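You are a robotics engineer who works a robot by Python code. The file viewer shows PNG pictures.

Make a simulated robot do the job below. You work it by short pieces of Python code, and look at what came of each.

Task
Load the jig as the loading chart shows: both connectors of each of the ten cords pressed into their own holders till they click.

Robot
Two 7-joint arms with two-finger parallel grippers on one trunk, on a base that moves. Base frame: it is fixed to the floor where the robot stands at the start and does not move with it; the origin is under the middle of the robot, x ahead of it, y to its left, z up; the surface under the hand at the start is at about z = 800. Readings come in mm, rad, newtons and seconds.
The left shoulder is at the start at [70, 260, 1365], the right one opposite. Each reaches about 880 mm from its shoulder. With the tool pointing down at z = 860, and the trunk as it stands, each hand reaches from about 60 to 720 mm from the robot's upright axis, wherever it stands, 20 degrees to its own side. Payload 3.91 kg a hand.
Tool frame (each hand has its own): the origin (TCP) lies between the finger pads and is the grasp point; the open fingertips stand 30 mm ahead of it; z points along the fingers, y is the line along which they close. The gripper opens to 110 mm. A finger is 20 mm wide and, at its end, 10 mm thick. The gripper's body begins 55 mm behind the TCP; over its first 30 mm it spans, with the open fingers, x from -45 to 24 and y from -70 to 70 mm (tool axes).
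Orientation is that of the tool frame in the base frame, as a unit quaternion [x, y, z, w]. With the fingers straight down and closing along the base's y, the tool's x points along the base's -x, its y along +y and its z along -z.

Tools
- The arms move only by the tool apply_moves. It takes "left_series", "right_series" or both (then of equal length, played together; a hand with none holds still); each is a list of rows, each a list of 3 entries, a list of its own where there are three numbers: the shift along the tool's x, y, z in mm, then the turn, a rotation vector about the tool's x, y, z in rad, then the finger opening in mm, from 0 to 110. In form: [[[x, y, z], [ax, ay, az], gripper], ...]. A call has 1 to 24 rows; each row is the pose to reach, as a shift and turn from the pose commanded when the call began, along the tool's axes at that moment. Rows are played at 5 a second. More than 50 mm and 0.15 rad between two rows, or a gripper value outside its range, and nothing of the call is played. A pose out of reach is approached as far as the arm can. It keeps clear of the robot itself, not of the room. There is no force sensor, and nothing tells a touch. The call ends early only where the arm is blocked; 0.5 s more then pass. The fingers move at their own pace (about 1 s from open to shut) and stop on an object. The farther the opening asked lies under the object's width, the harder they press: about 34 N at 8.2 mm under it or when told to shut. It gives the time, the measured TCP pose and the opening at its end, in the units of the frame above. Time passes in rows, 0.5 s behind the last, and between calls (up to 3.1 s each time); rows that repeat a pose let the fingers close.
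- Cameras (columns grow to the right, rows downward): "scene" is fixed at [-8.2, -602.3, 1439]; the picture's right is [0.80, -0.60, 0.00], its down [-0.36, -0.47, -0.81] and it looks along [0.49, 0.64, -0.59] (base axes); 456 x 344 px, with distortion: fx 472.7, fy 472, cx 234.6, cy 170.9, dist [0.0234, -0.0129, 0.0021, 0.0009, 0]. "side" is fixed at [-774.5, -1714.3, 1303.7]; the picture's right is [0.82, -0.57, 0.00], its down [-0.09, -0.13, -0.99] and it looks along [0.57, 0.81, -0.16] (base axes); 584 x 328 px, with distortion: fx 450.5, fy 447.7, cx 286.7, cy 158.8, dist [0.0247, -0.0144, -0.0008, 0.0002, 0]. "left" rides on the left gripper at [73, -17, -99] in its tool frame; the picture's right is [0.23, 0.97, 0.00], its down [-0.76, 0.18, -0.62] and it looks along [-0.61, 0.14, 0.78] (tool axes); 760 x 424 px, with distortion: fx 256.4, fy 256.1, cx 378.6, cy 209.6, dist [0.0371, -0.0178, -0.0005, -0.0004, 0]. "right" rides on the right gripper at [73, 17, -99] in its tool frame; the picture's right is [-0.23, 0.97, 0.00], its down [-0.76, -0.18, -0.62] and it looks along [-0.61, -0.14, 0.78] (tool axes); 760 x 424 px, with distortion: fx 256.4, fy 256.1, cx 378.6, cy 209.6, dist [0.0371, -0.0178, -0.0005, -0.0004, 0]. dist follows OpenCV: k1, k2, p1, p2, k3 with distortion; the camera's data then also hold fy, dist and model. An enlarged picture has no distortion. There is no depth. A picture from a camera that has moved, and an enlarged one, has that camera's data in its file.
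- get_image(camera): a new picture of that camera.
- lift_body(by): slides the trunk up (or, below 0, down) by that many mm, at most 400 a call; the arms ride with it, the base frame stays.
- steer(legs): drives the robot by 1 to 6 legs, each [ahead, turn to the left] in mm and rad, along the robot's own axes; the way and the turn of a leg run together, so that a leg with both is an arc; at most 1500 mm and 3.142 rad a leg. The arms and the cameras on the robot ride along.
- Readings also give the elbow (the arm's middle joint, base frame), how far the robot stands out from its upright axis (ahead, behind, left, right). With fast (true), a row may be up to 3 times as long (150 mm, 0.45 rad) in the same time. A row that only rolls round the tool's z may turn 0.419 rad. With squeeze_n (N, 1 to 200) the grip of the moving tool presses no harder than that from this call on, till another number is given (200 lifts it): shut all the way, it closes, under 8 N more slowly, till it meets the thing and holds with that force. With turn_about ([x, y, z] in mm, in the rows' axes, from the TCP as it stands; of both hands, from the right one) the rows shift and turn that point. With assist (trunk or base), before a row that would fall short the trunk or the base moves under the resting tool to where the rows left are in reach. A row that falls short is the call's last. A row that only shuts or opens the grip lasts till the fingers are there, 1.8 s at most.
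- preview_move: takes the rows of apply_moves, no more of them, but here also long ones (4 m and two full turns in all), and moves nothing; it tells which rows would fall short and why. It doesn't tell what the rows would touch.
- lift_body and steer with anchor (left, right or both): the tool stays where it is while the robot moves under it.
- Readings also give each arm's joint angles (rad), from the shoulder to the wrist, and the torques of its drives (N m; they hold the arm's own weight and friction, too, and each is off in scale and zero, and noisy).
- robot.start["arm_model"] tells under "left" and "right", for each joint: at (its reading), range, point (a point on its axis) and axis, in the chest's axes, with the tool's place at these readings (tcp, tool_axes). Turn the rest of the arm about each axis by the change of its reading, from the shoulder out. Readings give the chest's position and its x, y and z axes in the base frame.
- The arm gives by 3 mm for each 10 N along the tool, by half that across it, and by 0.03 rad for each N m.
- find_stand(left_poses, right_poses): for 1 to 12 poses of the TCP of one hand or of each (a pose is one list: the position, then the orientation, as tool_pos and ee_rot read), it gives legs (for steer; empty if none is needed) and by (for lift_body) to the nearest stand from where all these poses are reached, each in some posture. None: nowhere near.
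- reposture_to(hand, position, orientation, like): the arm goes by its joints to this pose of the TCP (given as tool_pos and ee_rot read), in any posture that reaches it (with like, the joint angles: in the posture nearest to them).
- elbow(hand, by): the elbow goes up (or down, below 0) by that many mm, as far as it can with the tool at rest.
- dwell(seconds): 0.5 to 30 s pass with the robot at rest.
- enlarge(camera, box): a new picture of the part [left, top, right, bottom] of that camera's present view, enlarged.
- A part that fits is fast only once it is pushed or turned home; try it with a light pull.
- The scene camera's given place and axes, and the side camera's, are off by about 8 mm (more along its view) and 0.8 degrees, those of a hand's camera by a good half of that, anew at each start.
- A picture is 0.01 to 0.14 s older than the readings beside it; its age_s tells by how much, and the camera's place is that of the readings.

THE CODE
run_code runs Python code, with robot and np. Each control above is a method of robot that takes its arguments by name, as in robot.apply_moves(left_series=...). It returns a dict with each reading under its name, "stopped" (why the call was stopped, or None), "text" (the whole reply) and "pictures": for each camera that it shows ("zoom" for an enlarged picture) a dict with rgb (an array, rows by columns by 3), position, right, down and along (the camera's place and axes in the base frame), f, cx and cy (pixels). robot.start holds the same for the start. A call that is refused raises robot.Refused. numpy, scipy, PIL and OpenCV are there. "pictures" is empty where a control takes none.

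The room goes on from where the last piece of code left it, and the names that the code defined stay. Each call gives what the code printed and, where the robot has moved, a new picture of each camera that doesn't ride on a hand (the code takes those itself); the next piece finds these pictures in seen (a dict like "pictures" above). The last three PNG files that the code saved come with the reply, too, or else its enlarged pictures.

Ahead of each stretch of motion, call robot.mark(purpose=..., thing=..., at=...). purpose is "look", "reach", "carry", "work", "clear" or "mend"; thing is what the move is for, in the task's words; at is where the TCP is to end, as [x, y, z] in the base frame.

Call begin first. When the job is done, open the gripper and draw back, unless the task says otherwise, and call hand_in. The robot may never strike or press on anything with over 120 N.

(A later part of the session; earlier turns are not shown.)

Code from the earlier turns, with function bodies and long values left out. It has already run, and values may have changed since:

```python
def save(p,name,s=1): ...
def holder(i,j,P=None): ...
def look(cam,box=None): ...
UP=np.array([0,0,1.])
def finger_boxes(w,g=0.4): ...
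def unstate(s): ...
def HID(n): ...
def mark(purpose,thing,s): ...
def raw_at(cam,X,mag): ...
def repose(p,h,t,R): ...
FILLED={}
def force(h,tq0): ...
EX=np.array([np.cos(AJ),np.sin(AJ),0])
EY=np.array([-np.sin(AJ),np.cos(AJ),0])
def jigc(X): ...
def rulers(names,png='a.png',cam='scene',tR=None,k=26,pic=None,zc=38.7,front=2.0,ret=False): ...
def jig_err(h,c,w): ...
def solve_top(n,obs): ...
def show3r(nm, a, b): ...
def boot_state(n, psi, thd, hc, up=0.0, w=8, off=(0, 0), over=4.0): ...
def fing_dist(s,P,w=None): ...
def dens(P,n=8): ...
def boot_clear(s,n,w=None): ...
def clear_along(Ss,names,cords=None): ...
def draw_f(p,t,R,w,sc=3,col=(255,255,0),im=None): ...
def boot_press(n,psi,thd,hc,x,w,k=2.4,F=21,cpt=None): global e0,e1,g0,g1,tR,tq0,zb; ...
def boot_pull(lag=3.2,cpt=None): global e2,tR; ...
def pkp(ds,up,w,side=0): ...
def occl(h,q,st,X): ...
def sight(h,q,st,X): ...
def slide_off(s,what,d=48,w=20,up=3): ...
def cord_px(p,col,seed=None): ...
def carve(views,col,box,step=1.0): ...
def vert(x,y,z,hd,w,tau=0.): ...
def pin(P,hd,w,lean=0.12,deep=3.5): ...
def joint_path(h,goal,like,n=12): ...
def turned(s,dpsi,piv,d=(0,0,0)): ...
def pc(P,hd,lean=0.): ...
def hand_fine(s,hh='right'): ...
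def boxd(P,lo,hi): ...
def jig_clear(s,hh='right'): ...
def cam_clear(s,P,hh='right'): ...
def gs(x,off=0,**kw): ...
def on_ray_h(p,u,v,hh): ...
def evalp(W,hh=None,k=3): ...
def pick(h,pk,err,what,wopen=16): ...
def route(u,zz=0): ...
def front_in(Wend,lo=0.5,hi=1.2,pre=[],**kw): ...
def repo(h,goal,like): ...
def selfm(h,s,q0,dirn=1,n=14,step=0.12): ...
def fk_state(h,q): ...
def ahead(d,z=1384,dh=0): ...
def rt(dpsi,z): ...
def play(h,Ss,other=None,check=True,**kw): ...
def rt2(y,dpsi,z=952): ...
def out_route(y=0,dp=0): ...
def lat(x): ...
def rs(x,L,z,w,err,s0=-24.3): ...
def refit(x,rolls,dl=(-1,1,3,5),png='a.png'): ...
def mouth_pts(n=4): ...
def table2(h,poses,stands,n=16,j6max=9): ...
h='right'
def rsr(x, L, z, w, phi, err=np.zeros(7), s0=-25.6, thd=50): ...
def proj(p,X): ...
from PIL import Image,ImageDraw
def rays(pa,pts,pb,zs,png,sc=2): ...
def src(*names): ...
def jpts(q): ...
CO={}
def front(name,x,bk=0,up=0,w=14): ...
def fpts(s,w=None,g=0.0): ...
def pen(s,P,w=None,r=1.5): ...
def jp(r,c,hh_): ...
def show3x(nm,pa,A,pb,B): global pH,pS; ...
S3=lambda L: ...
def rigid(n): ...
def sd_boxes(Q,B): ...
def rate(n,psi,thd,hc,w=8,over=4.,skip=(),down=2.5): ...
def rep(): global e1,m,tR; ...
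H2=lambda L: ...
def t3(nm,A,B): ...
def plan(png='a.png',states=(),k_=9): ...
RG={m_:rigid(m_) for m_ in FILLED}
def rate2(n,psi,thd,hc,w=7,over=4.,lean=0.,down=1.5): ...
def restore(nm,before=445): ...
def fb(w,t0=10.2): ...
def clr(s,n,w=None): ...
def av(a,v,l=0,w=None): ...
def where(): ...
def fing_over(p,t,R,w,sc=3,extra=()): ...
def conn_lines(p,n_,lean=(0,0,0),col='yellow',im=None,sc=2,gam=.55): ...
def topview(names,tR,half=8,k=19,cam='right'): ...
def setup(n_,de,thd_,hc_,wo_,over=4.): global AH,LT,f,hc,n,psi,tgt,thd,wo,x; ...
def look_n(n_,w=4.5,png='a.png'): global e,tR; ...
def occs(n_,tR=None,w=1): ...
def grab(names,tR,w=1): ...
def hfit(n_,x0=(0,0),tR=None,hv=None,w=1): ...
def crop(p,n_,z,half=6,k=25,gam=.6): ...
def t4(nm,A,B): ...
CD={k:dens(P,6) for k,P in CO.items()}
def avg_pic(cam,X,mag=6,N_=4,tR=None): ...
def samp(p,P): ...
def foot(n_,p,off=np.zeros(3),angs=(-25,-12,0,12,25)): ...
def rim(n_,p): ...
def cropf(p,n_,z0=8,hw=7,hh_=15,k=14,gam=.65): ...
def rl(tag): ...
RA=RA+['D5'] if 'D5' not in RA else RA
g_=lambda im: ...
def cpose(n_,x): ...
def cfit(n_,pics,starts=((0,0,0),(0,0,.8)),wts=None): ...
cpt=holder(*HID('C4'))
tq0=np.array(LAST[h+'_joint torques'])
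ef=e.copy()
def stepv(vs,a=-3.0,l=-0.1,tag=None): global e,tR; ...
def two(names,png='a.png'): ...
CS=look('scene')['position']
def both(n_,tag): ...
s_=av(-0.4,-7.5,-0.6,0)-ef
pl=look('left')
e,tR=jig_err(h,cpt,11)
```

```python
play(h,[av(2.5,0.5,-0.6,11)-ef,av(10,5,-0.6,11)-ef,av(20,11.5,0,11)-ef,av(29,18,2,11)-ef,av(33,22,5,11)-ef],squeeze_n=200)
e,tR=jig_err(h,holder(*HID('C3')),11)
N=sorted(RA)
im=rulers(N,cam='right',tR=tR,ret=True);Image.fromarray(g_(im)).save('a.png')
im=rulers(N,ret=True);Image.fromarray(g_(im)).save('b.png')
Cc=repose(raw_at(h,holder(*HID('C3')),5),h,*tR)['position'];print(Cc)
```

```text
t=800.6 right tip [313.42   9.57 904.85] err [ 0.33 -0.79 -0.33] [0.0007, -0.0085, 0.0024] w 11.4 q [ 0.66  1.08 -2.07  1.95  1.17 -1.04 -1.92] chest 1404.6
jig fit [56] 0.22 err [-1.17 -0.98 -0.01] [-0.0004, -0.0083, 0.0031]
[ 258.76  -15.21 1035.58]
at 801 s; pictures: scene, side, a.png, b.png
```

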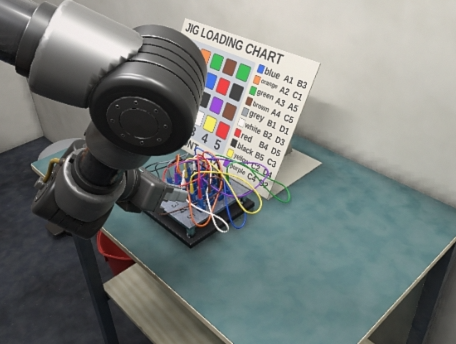

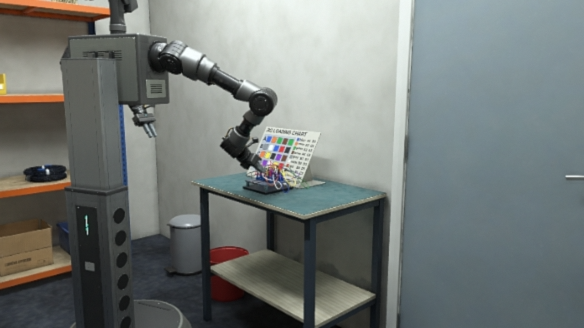

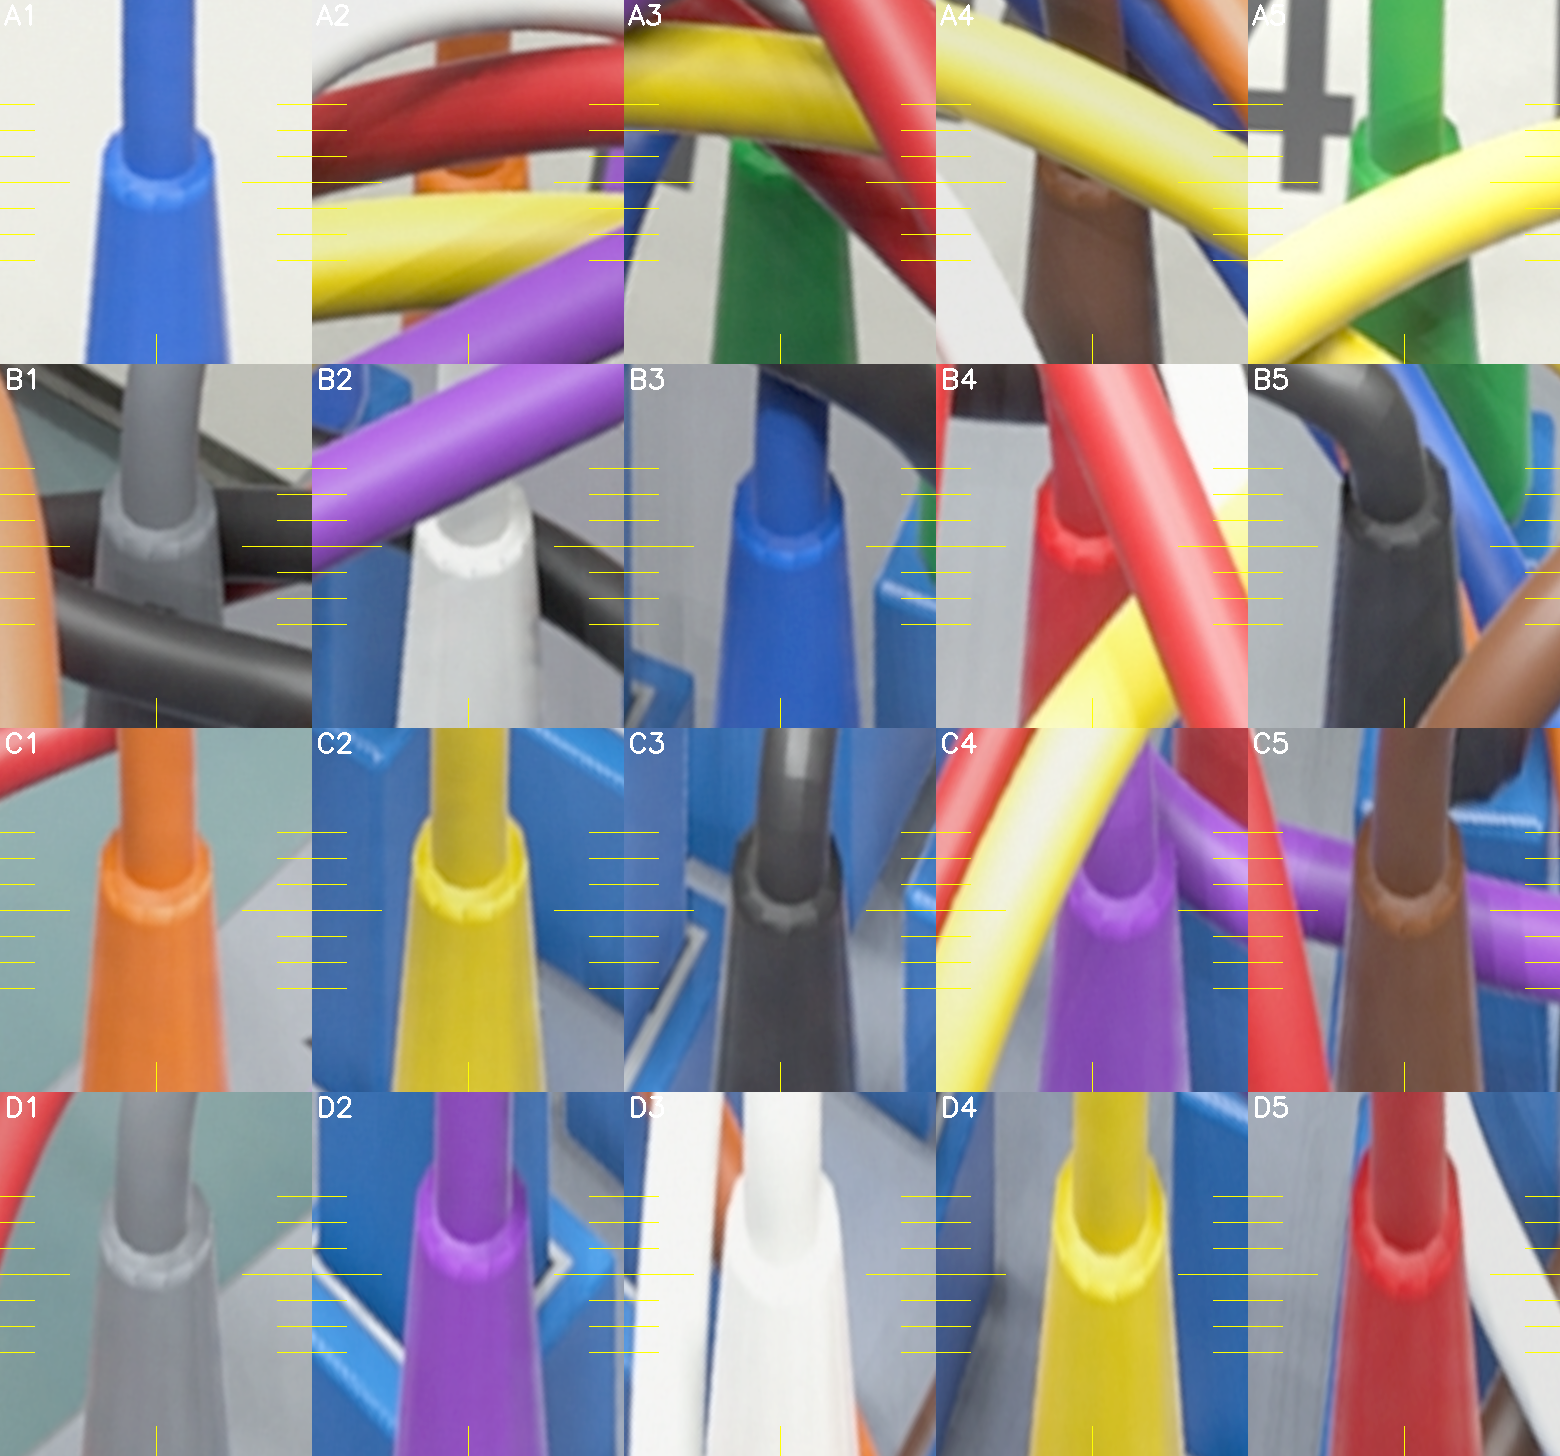

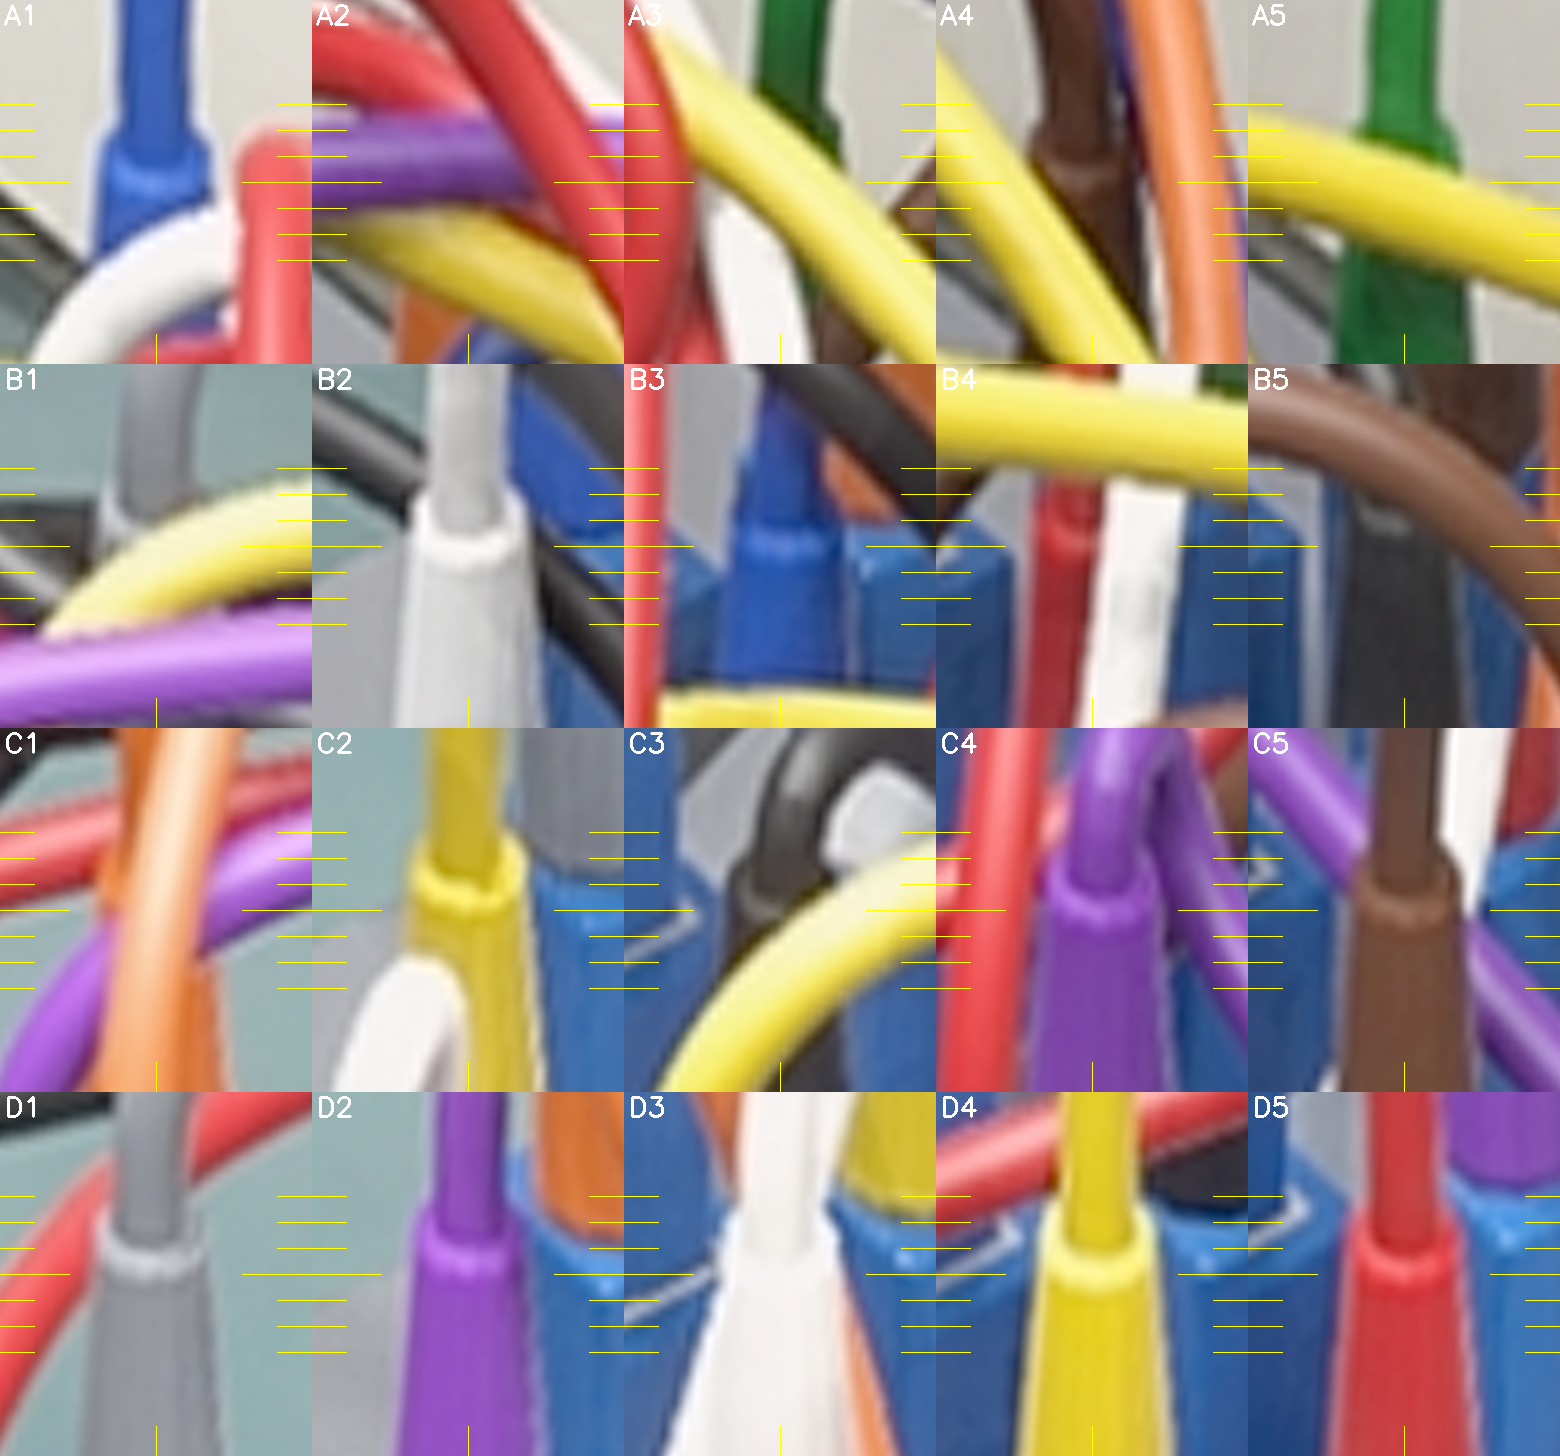

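```python
src('raw_at');src('repose');src('jigc')
pH=repose(look('right',[215,0,465,140]),h,*tR);pS=look('scene',[160,140,260,215])
def grid(p,sc,name,step=100):
    im=Image.fromarray(g_(p['rgb'])).resize((p['rgb'].shape[1]*sc,p['rgb'].shape[0]*sc),Image.BICUBIC);d=ImageDraw.Draw(im)
    for u in range(0,im.width,step):
        for v in range(0,im.height,step): d.line([u-4,v,u+4,v],fill='cyan');d.line([u,v-4,u,v+4],fill='cyan')
        d.text((u+2,2),str(u),fill='black')
    for v in range(0,im.height,step): d.text((2,v+2),str(v),fill='black')
    im.save(name)
grid(pH,2,'a.png');grid(pS,3,'b.png')
```

```text
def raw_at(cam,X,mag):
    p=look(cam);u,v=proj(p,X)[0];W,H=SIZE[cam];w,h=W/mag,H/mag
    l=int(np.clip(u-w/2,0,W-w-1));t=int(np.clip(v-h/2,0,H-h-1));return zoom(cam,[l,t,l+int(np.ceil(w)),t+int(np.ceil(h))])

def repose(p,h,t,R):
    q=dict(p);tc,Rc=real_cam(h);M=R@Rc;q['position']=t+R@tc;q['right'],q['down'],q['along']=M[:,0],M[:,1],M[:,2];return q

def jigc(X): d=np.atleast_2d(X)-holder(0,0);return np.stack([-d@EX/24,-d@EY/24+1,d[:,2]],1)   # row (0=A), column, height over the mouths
at 801 s; pictures: a.png, b.png
```

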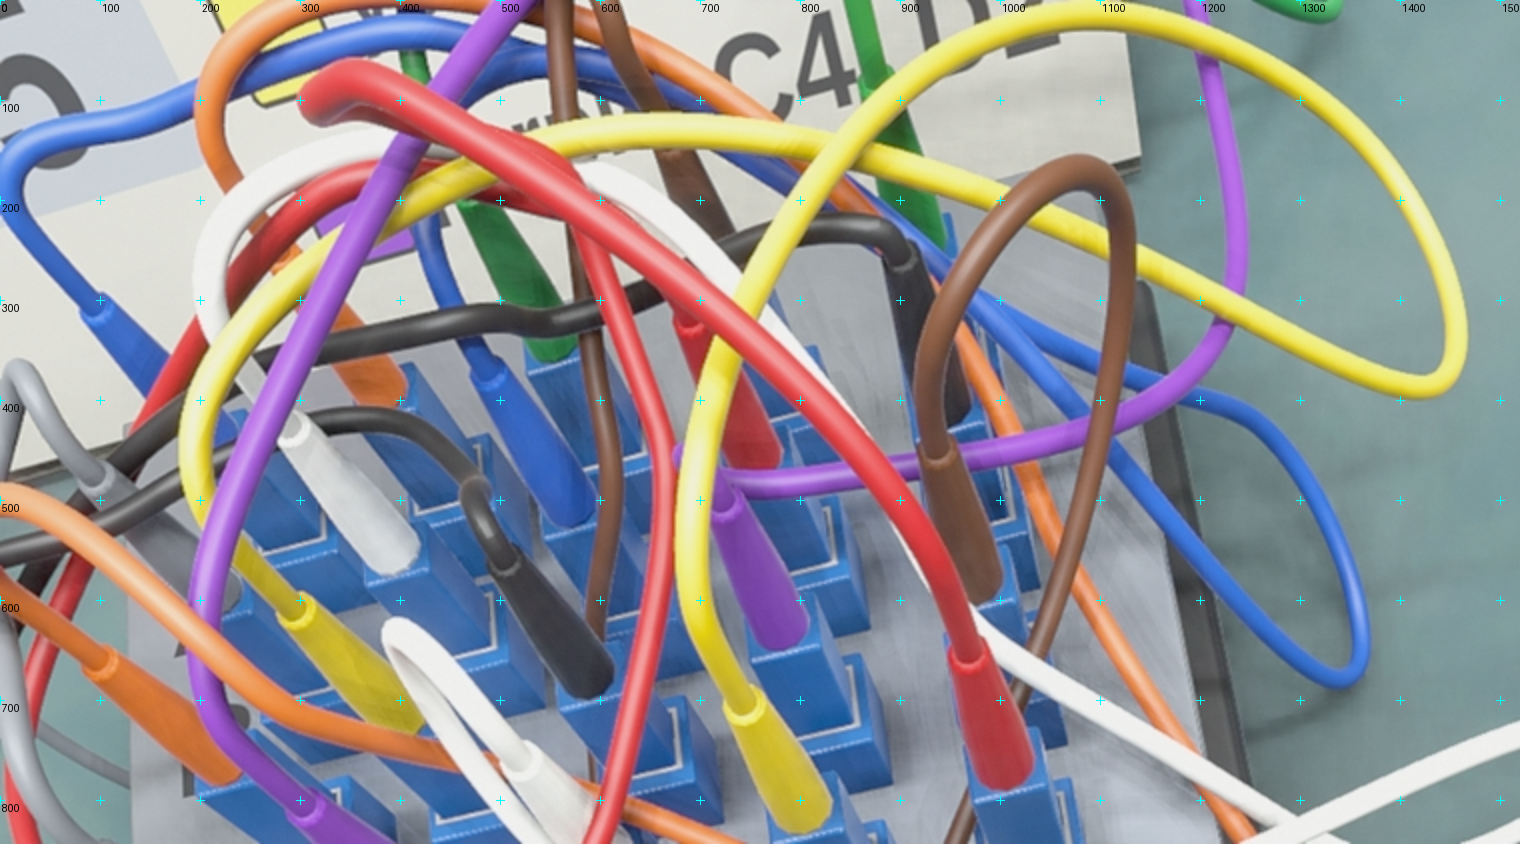

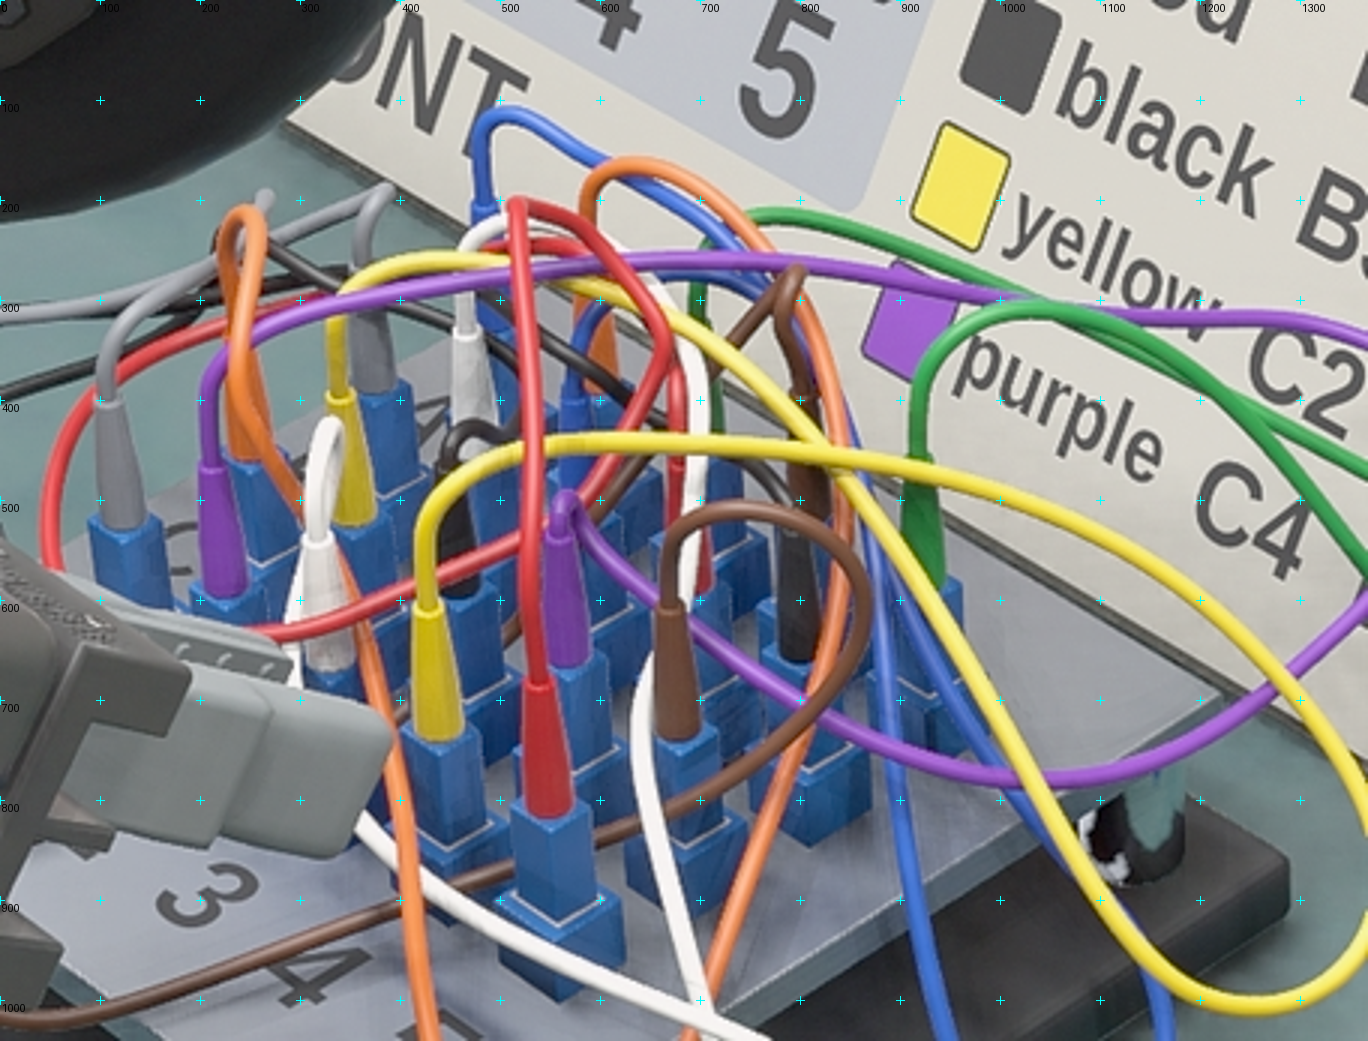

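```python
CN={}
CN['rD5a']=show3r('rD5a',[(966,655),(945,570),(900,490),(830,410),(740,325),(640,245),(540,175),(440,115),(370,78),(325,85)],[(537,680),(535,600),(533,500),(528,400),(522,300),(518,230),(520,205)])
CN['rD5b']=show3r('rD5b',[(320,108),(380,105),(480,135),(550,165),(590,240),(630,350),(660,450),(662,560),(645,660),(620,770),(600,840)],[(530,207),(570,215),(610,255),(650,310),(665,345),(650,395),(615,460),(580,505),(520,545),(440,578),(360,610),(300,630),(250,632)])
CN['yD4']=show3r('yD4',[(742,705),(710,650),(692,570),(697,470),(720,370),(760,270),(820,180),(900,90),(1000,30),(1100,15),(1200,40),(1300,95),(1400,190),(1455,310),(1445,380)],[(428,605),(428,530),(450,485),(500,457),(560,445),(650,443),(760,448),(860,462),(980,485),(1100,530),(1200,595),(1300,690),(1360,780),(1365,900),(1320,980),(1250,1003)])
CN['yC2']=show3r('yC2',[(298,605),(240,555),(200,490),(198,420),(235,335),(320,255),(420,195),(540,148),(660,128),(800,143),(920,170),(1050,220),(1200,295),(1320,355),(1410,387)],[(340,395),(336,320),(360,280),(420,260),(500,265),(600,290),(700,335),(790,410),(870,510),(950,650),(1030,790),(1100,900),(1170,975),(1240,1003)])
CN['pC4']=show3r('pC4',[(725,510),(690,465),(730,478),(790,485),(880,470),(990,452),(1090,430),(1170,395),(1222,325),(1238,240),(1225,140),(1200,30)],[(563,535),(562,505),(572,500),(590,535),(630,580),(700,635),(790,700),(900,755),(1000,778),(1100,775),(1200,740),(1290,680),(1365,600)])
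CN['bC5']=show3r('bC5',[(938,450),(932,380),(955,290),(1010,205),(1075,167),(1118,205),(1122,290),(1105,420),(1080,540),(1045,640),(1020,695),(955,835)],[(672,600),(670,550),(700,518),(750,508),(810,525),(850,575),(860,620),(840,675),(790,735),(730,785),(640,825),(500,870),(400,905)])
CN['wB2']=show3r('wB2',[(290,425),(225,350),(208,270),(230,205),(300,165),(390,143),(600,178),(680,225),(760,305),(850,410),(915,545),(985,635),(1100,715),(1200,778),(1290,830)],[(466,330),(464,260),(485,230),(530,220),(600,235),(660,285),(692,370),(697,470),(688,580),(650,670),(640,730),(655,830),(685,940),(705,1010)])
CN['oA2']=show3r('oA2',[(283,262),(225,185),(208,110),(235,45),(310,5),(560,15),(660,60),(770,130),(870,205),(950,320),(1000,410),(1050,540),(1100,630),(1170,735),(1240,835)],[(590,280),(587,205),(605,172),(640,163),(700,190),(770,250),(820,340),(843,450),(840,580),(820,680),(785,790),(745,890),(710,990)])
CN['bB3']=show3r('bB3',[(488,375),(445,310),(425,230),(440,140),(520,75),(600,70),(700,120),(800,190),(930,270),(1010,335),(1120,460),(1230,600),(1310,672)],[(575,395),(582,330),(620,290),(700,275),(770,300),(830,380),(865,500),(882,640),(905,800),(945,1030)])
CN['bA1']=show3r('bA1',[(95,305),(35,235),(10,175),(50,135),(170,105),(280,60),(420,28),(540,38),(640,80),(760,150),(900,240),(1010,315),(1120,372),(1240,408),(1310,480)],[(483,210),(482,140),(505,115),(550,135),(640,185),(740,245),(810,340),(860,480),(900,600),(980,750),(1060,850),(1140,950),(1165,1030)])
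CN['kB5']=show3r('kB5',[(900,255),(885,232),(830,225),(750,240),(660,295),(560,322),(480,315),(380,332),(280,360),(190,405)],[(793,530),(785,495),(755,470),(700,440),(640,405),(560,355),(480,320),(400,300),(330,280),(270,245)])
CN['pD2']=show3r('pD2',[(305,805),(230,745),(205,670),(210,570),(245,450),(320,300),(400,165),(470,60),(520,5)],[(213,465),(210,385),(240,345),(330,310),(450,285),(600,265),(750,260),(900,280),(1050,310),(1200,318)])
```

```text
rD5a [[3.01, 4.99, 38.31, 0.21], [2.99, 5.01, 50.96, 0.01], [2.9, 4.93, 59.75, 0.05], [2.74, 4.77, 66.44, 0.09], [2.56, 4.55, 72.68, 0.07], [2.34, 4.29, 77.47, 0.01], [2.13, 4.03, 81.06, 0.0], [1.9, 3.75, 83.46, 0.05], [1.71, 3.53, 84.22, 0.02], [1.51, 3.3, 81.31, 0.38]]
rD5b [[0.99, 3.01, 70.24, 0.05], [0.94, 3.21, 68.07, 0.03], [0.85, 3.48, 61.15, 0.06], [0.86, 3.69, 56.4, 0.01], [0.93, 3.72, 48.9, 0.04], [1.22, 3.74, 41.38, 0.12], [1.56, 3.76, 36.05, 0.09], [1.99, 3.66, 32.15, 0.04], [2.43, 3.5, 30.48, 0.09], [2.89, 3.3, 28.3, 0.16], [3.18, 3.15, 26.88, 0.07]]
yD4 [[3.01, 4.02, 38.91, 0.32], [2.95, 4.0, 46.53, 0.03], [2.88, 4.08, 55.87, 0.12], [2.63, 4.2, 60.67, 0.04], [2.2, 4.33, 60.05, 0.09], [1.57, 4.49, 54.63, 0.09], [0.95, 4.74, 48.68, 0.08], [0.13, 5.1, 39.06, 0.11], [-0.53, 5.6, 29.18, 0.13], [-1.03, 6.12, 17.54, 0.0], [-1.34, 6.67, 4.14, 0.08], [-1.48, 7.26, -10.85, 0.0], [-0.98, 7.76, -19.09, 0.16], [-0.19, 7.94, -22.31, 0.11], [0.17, 7.82, -24.89, 3.24]]
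yC2 [[2.04, 2.06, 40.54, 0.07], [1.96, 1.97, 47.1, 0.05], [1.85, 1.98, 53.81, 0.06], [1.65, 2.08, 57.19, 0.08], [1.35, 2.3, 58.47, 0.34], [1.23, 2.77, 61.61, 0.46], [1.04, 3.2, 60.74, 0.21], [0.82, 3.67, 57.57, 0.05], [0.65, 4.13, 52.69, 0.01], [0.53, 4.65, 44.63, 0.14], [0.53, 5.13, 37.72, 0.19], [0.6, 5.67, 28.82, 0.13], [0.66, 6.34, 14.29, 0.11], [0.63, 6.96, -1.11, 0.13], [0.45, 7.52, -16.17, 0.15]]
pC4 [[2.01, 4.04, 37.57, 1.05], [1.75, 3.91, 37.95, 0.06], [1.76, 4.05, 34.8, 0.03], [1.71, 4.28, 30.26, 0.02], [1.73, 4.7, 29.61, 0.13], [1.65, 5.2, 26.01, 0.11], [1.51, 5.68, 21.37, 0.09], [1.2, 6.1, 14.87, 0.11], [0.62, 6.45, 7.65, 0.03], [-0.06, 6.65, 2.84, 0.12], [-0.81, 6.71, 0.65, 0.04], [-1.53, 6.7, 1.58, 0.12]]
bC5 [[2.01, 5.01, 38.41, 1.01], [2.02, 5.07, 47.85, 0.03], [1.93, 5.24, 55.22, 0.03], [1.67, 5.51, 56.46, 0.03], [1.54, 5.78, 55.68, 0.05], [1.4, 5.93, 47.08, 0.06], [1.38, 5.91, 36.23, 0.04], [1.58, 5.75, 24.36, 0.15], [1.89, 5.54, 15.17, 0.13], [2.21, 5.28, 9.19, 0.14], [2.39, 5.1, 5.86, 0.03], [2.94, 4.64, 0.15, 0.06]]
wB2 [[1.02, 2.03, 38.94, 0.12], [0.96, 1.98, 48.76, 0.13], [0.84, 2.11, 55.47, 0.08], [0.64, 2.28, 57.55, 0.61], [0.55, 2.61, 57.62, 0.0], [0.45, 2.97, 55.38, 0.0], [0.76, 3.83, 51.61, 0.09], [0.98, 4.12, 48.82, 0.02], [1.2, 4.36, 42.07, 0.21], [1.52, 4.63, 33.51, 0.18], [1.99, 4.78, 24.32, 0.11], [2.27, 5.01, 15.12, 0.0], [2.55, 5.48, 3.96, 0.09], [2.74, 5.93, -7.92, 0.12], [3.24, 6.31, -3.1, 5.19]]
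oA2 [[-0.04, 1.97, 36.44, 0.13], [-0.06, 1.95, 46.43, 0.06], [-0.09, 2.1, 54.03, 0.0], [-0.14, 2.36, 58.48, 0.03], [-0.18, 2.74, 59.34, 0.05], [-0.19, 3.72, 51.08, 0.14], [-0.09, 4.08, 45.4, 0.04], [0.16, 4.49, 39.38, 0.17], [0.51, 4.87, 34.75, 0.1], [0.82, 5.12, 24.27, 0.09], [1.1, 5.27, 16.4, 0.04], [1.51, 5.39, 4.42, 0.01], [1.93, 5.56, -1.42, 0.16], [2.46, 5.82, -7.65, 0.15], [3.13, 6.08, -7.01, 8.15]]
bB3 [[0.99, 3.0, 37.68, 0.38], [0.87, 2.94, 44.33, 0.05], [0.7, 3.0, 50.33, 0.0], [0.33, 3.13, 51.81, 0.02], [-0.1, 3.46, 48.03, 0.23], [-0.08, 3.81, 46.34, 0.07], [-0.12, 4.15, 37.09, 0.04], [0.05, 4.51, 28.88, 0.16], [0.44, 5.05, 22.58, 0.03], [0.68, 5.38, 16.27, 0.07], [0.95, 5.82, -1.32, 0.14], [1.23, 6.34, -26.37, 0.32], [1.84, 6.7, -25.43, 8.07]]
bA1 [[0.04, 1.04, 39.31, 0.04], [0.0, 1.03, 48.45, 0.02], [-0.17, 1.04, 52.33, 0.13], [0.0, 1.44, 57.92, 0.16], [-0.15, 1.93, 54.71, 0.18], [-0.08, 2.52, 56.85, 0.11], [-0.15, 3.14, 54.7, 0.07], [-0.13, 3.61, 50.44, 0.12], [-0.15, 3.95, 42.78, 0.25], [0.04, 4.39, 34.87, 0.16], [0.23, 4.93, 23.01, 0.02], [0.28, 5.39, 9.02, 0.09], [0.19, 5.93, -7.29, 0.03], [-0.0, 6.63, -25.24, 0.02], [0.1, 7.05, -41.26, 2.42]]
kB5 [[1.01, 4.99, 39.06, 0.05], [1.01, 4.95, 42.18, 0.04], [0.99, 4.73, 44.45, 0.0], [1.03, 4.39, 46.12, 0.51], [0.62, 3.81, 33.28, 0.63], [0.73, 3.34, 35.82, 0.63], [1.4, 3.29, 54.46, 0.25], [2.27, 3.29, 74.68, 1.62], [3.46, 3.58, 100.7, 1.1], [3.13, 3.06, 92.0, 1.36]]
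pD2 [[2.98, 1.99, 38.37, 0.04], [2.88, 1.9, 47.45, 0.0], [2.78, 2.03, 55.79, 0.02], [2.36, 2.1, 56.84, 0.07], [1.88, 2.3, 57.73, 0.11], [1.32, 2.7, 59.06, 0.03], [0.88, 3.13, 61.16, 0.02], [0.41, 3.45, 60.05, 0.24], [0.32, 3.71, 61.97, 0.02]]
at 801 s; pictures: none, as the robot has not moved
```

```python
pH1,pS1=pH,pS
pH=repose(look('right',[205,85,455,225]),h,*tR);pS=look('scene',[150,165,250,240])
grid(pH,2,'a.png');grid(pS,3,'b.png')
```

```text
at 801 s; pictures: a.png, b.png
```

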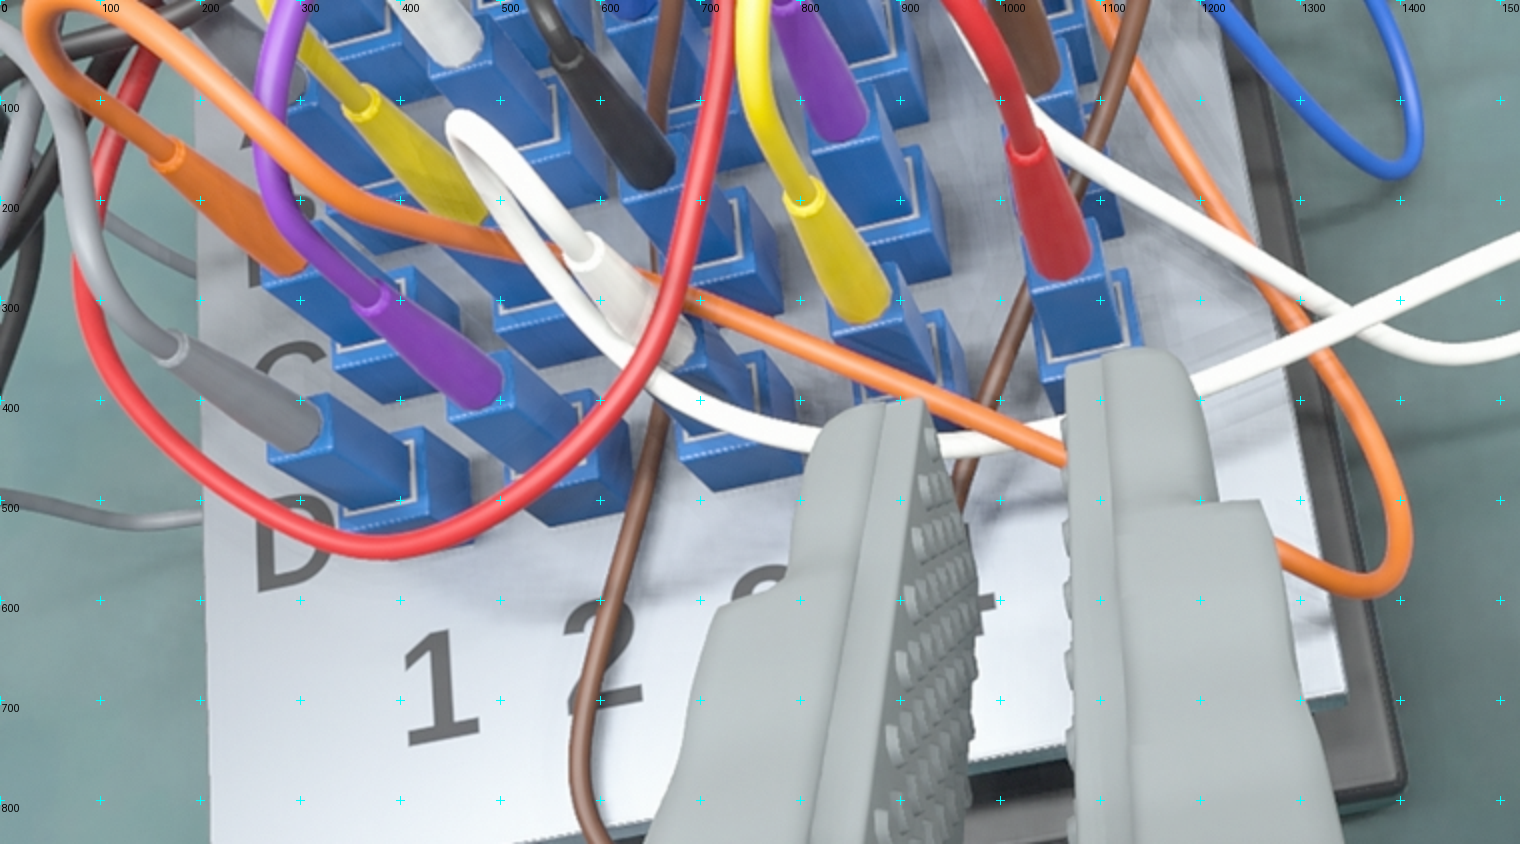

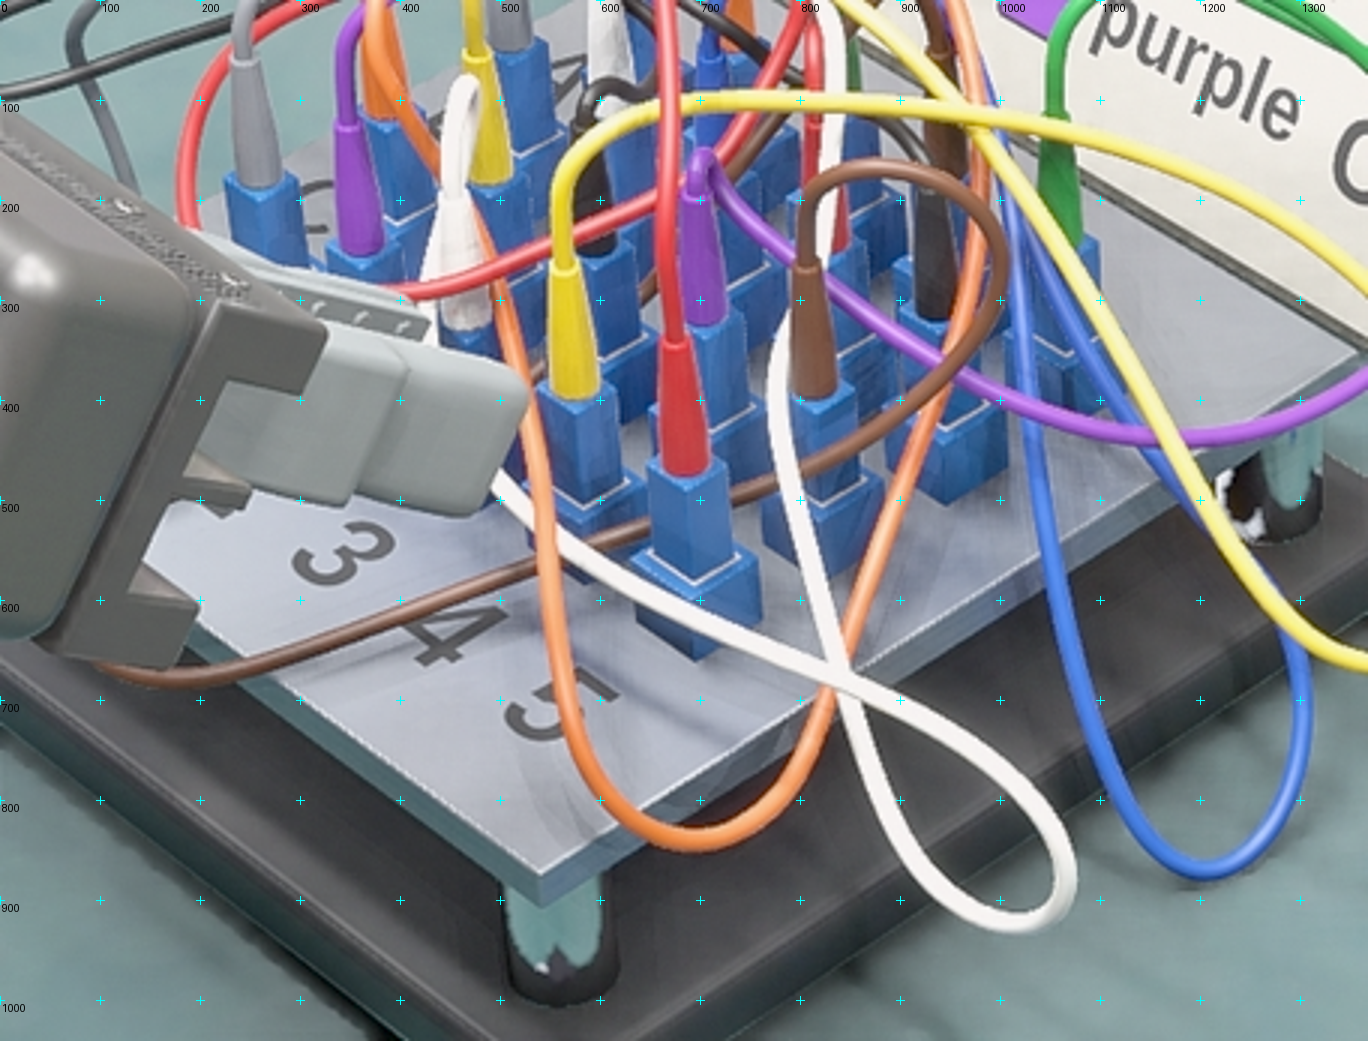

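```python
CN['oC1']=show3r('oC1',[(340,195),(440,228),(560,255),(700,303),(820,350),(930,395),(1060,452),(1290,555),(1370,585),(1400,520),(1370,420),(1300,320),(1220,220),(1140,85)],[(385,70),(410,125),(445,175),(480,230),(505,320),(530,430),(545,530),(552,640),(575,750),(630,820),(700,840),(770,815),(815,740),(850,635),(890,520),(940,390),(970,280)])
CN['wD3']=show3r('wD3',[(520,240),(580,320),(660,390),(760,432),(820,445),(960,445),(1060,425),(1200,382),(1350,318),(1510,248)],[(440,230),(430,300),(440,380),(470,450),(505,495),(570,555),(650,600),(750,645),(850,685),(950,730),(1030,790),(1065,870)])
CN['rD5c']=show3r('rD5c',[(715,100),(695,220),(665,320),(620,400)],[(680,188),(600,225),(520,258),(450,283),(390,292),(330,285)])
src('fb');src('sd_boxes');src('dens');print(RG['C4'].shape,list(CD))
```

```text
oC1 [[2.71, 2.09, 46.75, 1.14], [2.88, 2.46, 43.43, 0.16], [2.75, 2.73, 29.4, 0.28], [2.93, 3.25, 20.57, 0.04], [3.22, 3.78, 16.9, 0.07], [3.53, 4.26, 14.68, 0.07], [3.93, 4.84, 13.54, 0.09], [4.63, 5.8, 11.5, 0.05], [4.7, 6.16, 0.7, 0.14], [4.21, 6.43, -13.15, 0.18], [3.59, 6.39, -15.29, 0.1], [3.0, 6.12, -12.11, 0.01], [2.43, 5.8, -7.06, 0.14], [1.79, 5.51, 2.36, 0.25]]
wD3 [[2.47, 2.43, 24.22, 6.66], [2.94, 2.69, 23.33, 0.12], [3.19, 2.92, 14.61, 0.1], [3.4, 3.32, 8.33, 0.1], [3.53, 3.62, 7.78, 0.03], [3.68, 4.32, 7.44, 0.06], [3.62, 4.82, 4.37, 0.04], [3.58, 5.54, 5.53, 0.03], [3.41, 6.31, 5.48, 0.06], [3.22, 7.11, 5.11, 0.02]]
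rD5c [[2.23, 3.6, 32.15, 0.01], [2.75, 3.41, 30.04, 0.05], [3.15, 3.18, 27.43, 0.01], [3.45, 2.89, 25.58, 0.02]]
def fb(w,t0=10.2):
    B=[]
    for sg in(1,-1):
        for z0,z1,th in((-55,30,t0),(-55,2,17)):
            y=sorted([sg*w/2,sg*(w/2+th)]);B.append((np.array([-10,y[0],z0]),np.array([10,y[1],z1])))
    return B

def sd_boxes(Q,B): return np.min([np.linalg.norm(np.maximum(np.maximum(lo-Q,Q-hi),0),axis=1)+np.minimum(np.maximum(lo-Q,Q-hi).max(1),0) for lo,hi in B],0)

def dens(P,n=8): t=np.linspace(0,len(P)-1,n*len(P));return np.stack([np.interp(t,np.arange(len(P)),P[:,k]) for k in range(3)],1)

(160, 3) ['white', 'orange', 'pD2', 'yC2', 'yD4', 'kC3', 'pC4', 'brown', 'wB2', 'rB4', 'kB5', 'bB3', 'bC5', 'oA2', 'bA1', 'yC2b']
at 801 s; pictures: none, as the robot has not moved
```

```python
print(np.round(jigc(CO['kB5']),2).tolist());print(np.round(jigc(CO['kC3']),2).tolist());print(np.round(jigc(CO['brown']),2).tolist());print(np.round(jigc(CO['rB4']),2).tolist())
def JX(J): J=np.atleast_2d(J);return holder(0,0)-24*J[:,:1]*EX-24*(J[:,1:2]-1)*EY+J[:,2:]*UP
CO_old=CO
CO={k:CO_old[k] for k in('kC3','rB4','brown')}
CO['rD5']=np.vstack([CN['rD5a'],CN['rD5b'][:8],CN['rD5c'],JX([[3.75,2.4,23]])])
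CO['yD4']=CN['yD4'][:-1];CO['yC2']=CN['yC2'];CO['bC5']=CN['bC5'];CO['wB2']=CN['wB2'][:-1];CO['oA2']=CN['oA2'][:-1];CO['bB3']=CN['bB3'][:-1];CO['bA1']=CN['bA1'][:-1];CO['pD2']=CN['pD2']
CO['pC4']=np.vstack([JX([[2.02,4.05,39],[1.97,4.0,43],[1.85,3.96,41]]),CN['pC4'][2:]])
CO['kB5']=np.vstack([CN['kB5'][:3],JX([[0.9,4.35,43],[0.75,3.9,38],[0.75,3.35,36.5]])])
CO['orange']=CN['oC1'];CO['white']=CN['wD3'][1:]
CD={k:dens(P) for k,P in CO.items()}
import inspect
def plan(png='a.png',states=(),k_=8):
    im=Image.new('RGB',(170*k_,140*k_),'white');d=ImageDraw.Draw(im)
    cl={'w':'#999','o':'orange','p':'purple','y':'#cc0','k':'black','r':'red'};colr=lambda k:'brown' if k in('brown','bC5') else 'blue' if k[0]=='b' else cl[k[0]]
    px=lambda J:((J[1]*24-10)*k_,(J[0]*24+25)*k_)
    for n_ in FILLED:
        r,c=HID(n_);u,v=px((r,c+1));d.ellipse([u-2.5*k_,v-2.5*k_,u+2.5*k_,v+2.5*k_],fill='cyan');d.text((u+25,v+20),n_,fill='teal',font_size=18)
    for k,P in CO.items():
        J=jigc(P);d.line([px(j) for j in J],fill=colr(k),width=5)
        for j in J: u,v=px(j);d.text((u+5,v),'%.0f'%j[2],fill=colr(k),font_size=17)
    for s in states:
        t,R=unstate(s)
        for lo,hi in finger_boxes(s[6],0)[:4]:
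            P=np.array([[a,b,c] for a in(lo[0],hi[0]) for b in(lo[1],hi[1]) for c in(max(lo[2],-25),hi[2])])@R.T+t;J=jigc(P)
            for i in range(8):
                for k in(1,2,4):
                    if i<i^k: d.line([px(J[i]),px(J[i^k])],fill='green',width=1)
    im.save(png)
plan()
```

```text
[[1.03, 4.94, 42.85], [0.92, 4.73, 41.62], [0.81, 4.33, 40.21], [0.74, 3.79, 36.85]]
[[2.0, 3.0, 39.0], [1.9, 2.97, 44.0], [1.55, 2.85, 42.0], [1.15, 2.62, 43.0]]
[[-0.05, 3.71, 50.72], [0.44, 3.54, 42.1], [1.1, 3.34, 27.69], [1.26, 3.08, 14.36], [1.28, 2.84, 4.63], [1.89, 2.57, -8.1], [2.86, 2.45, -8.98]]
[[1.01, 3.99, 38.59], [1.04, 3.96, 50.98], [0.89, 3.69, 54.47], [0.82, 3.31, 57.63], [0.59, 2.81, 53.01], [0.59, 2.3, 48.31], [0.63, 1.72, 41.87]]
at 801 s; pictures: a.png
```

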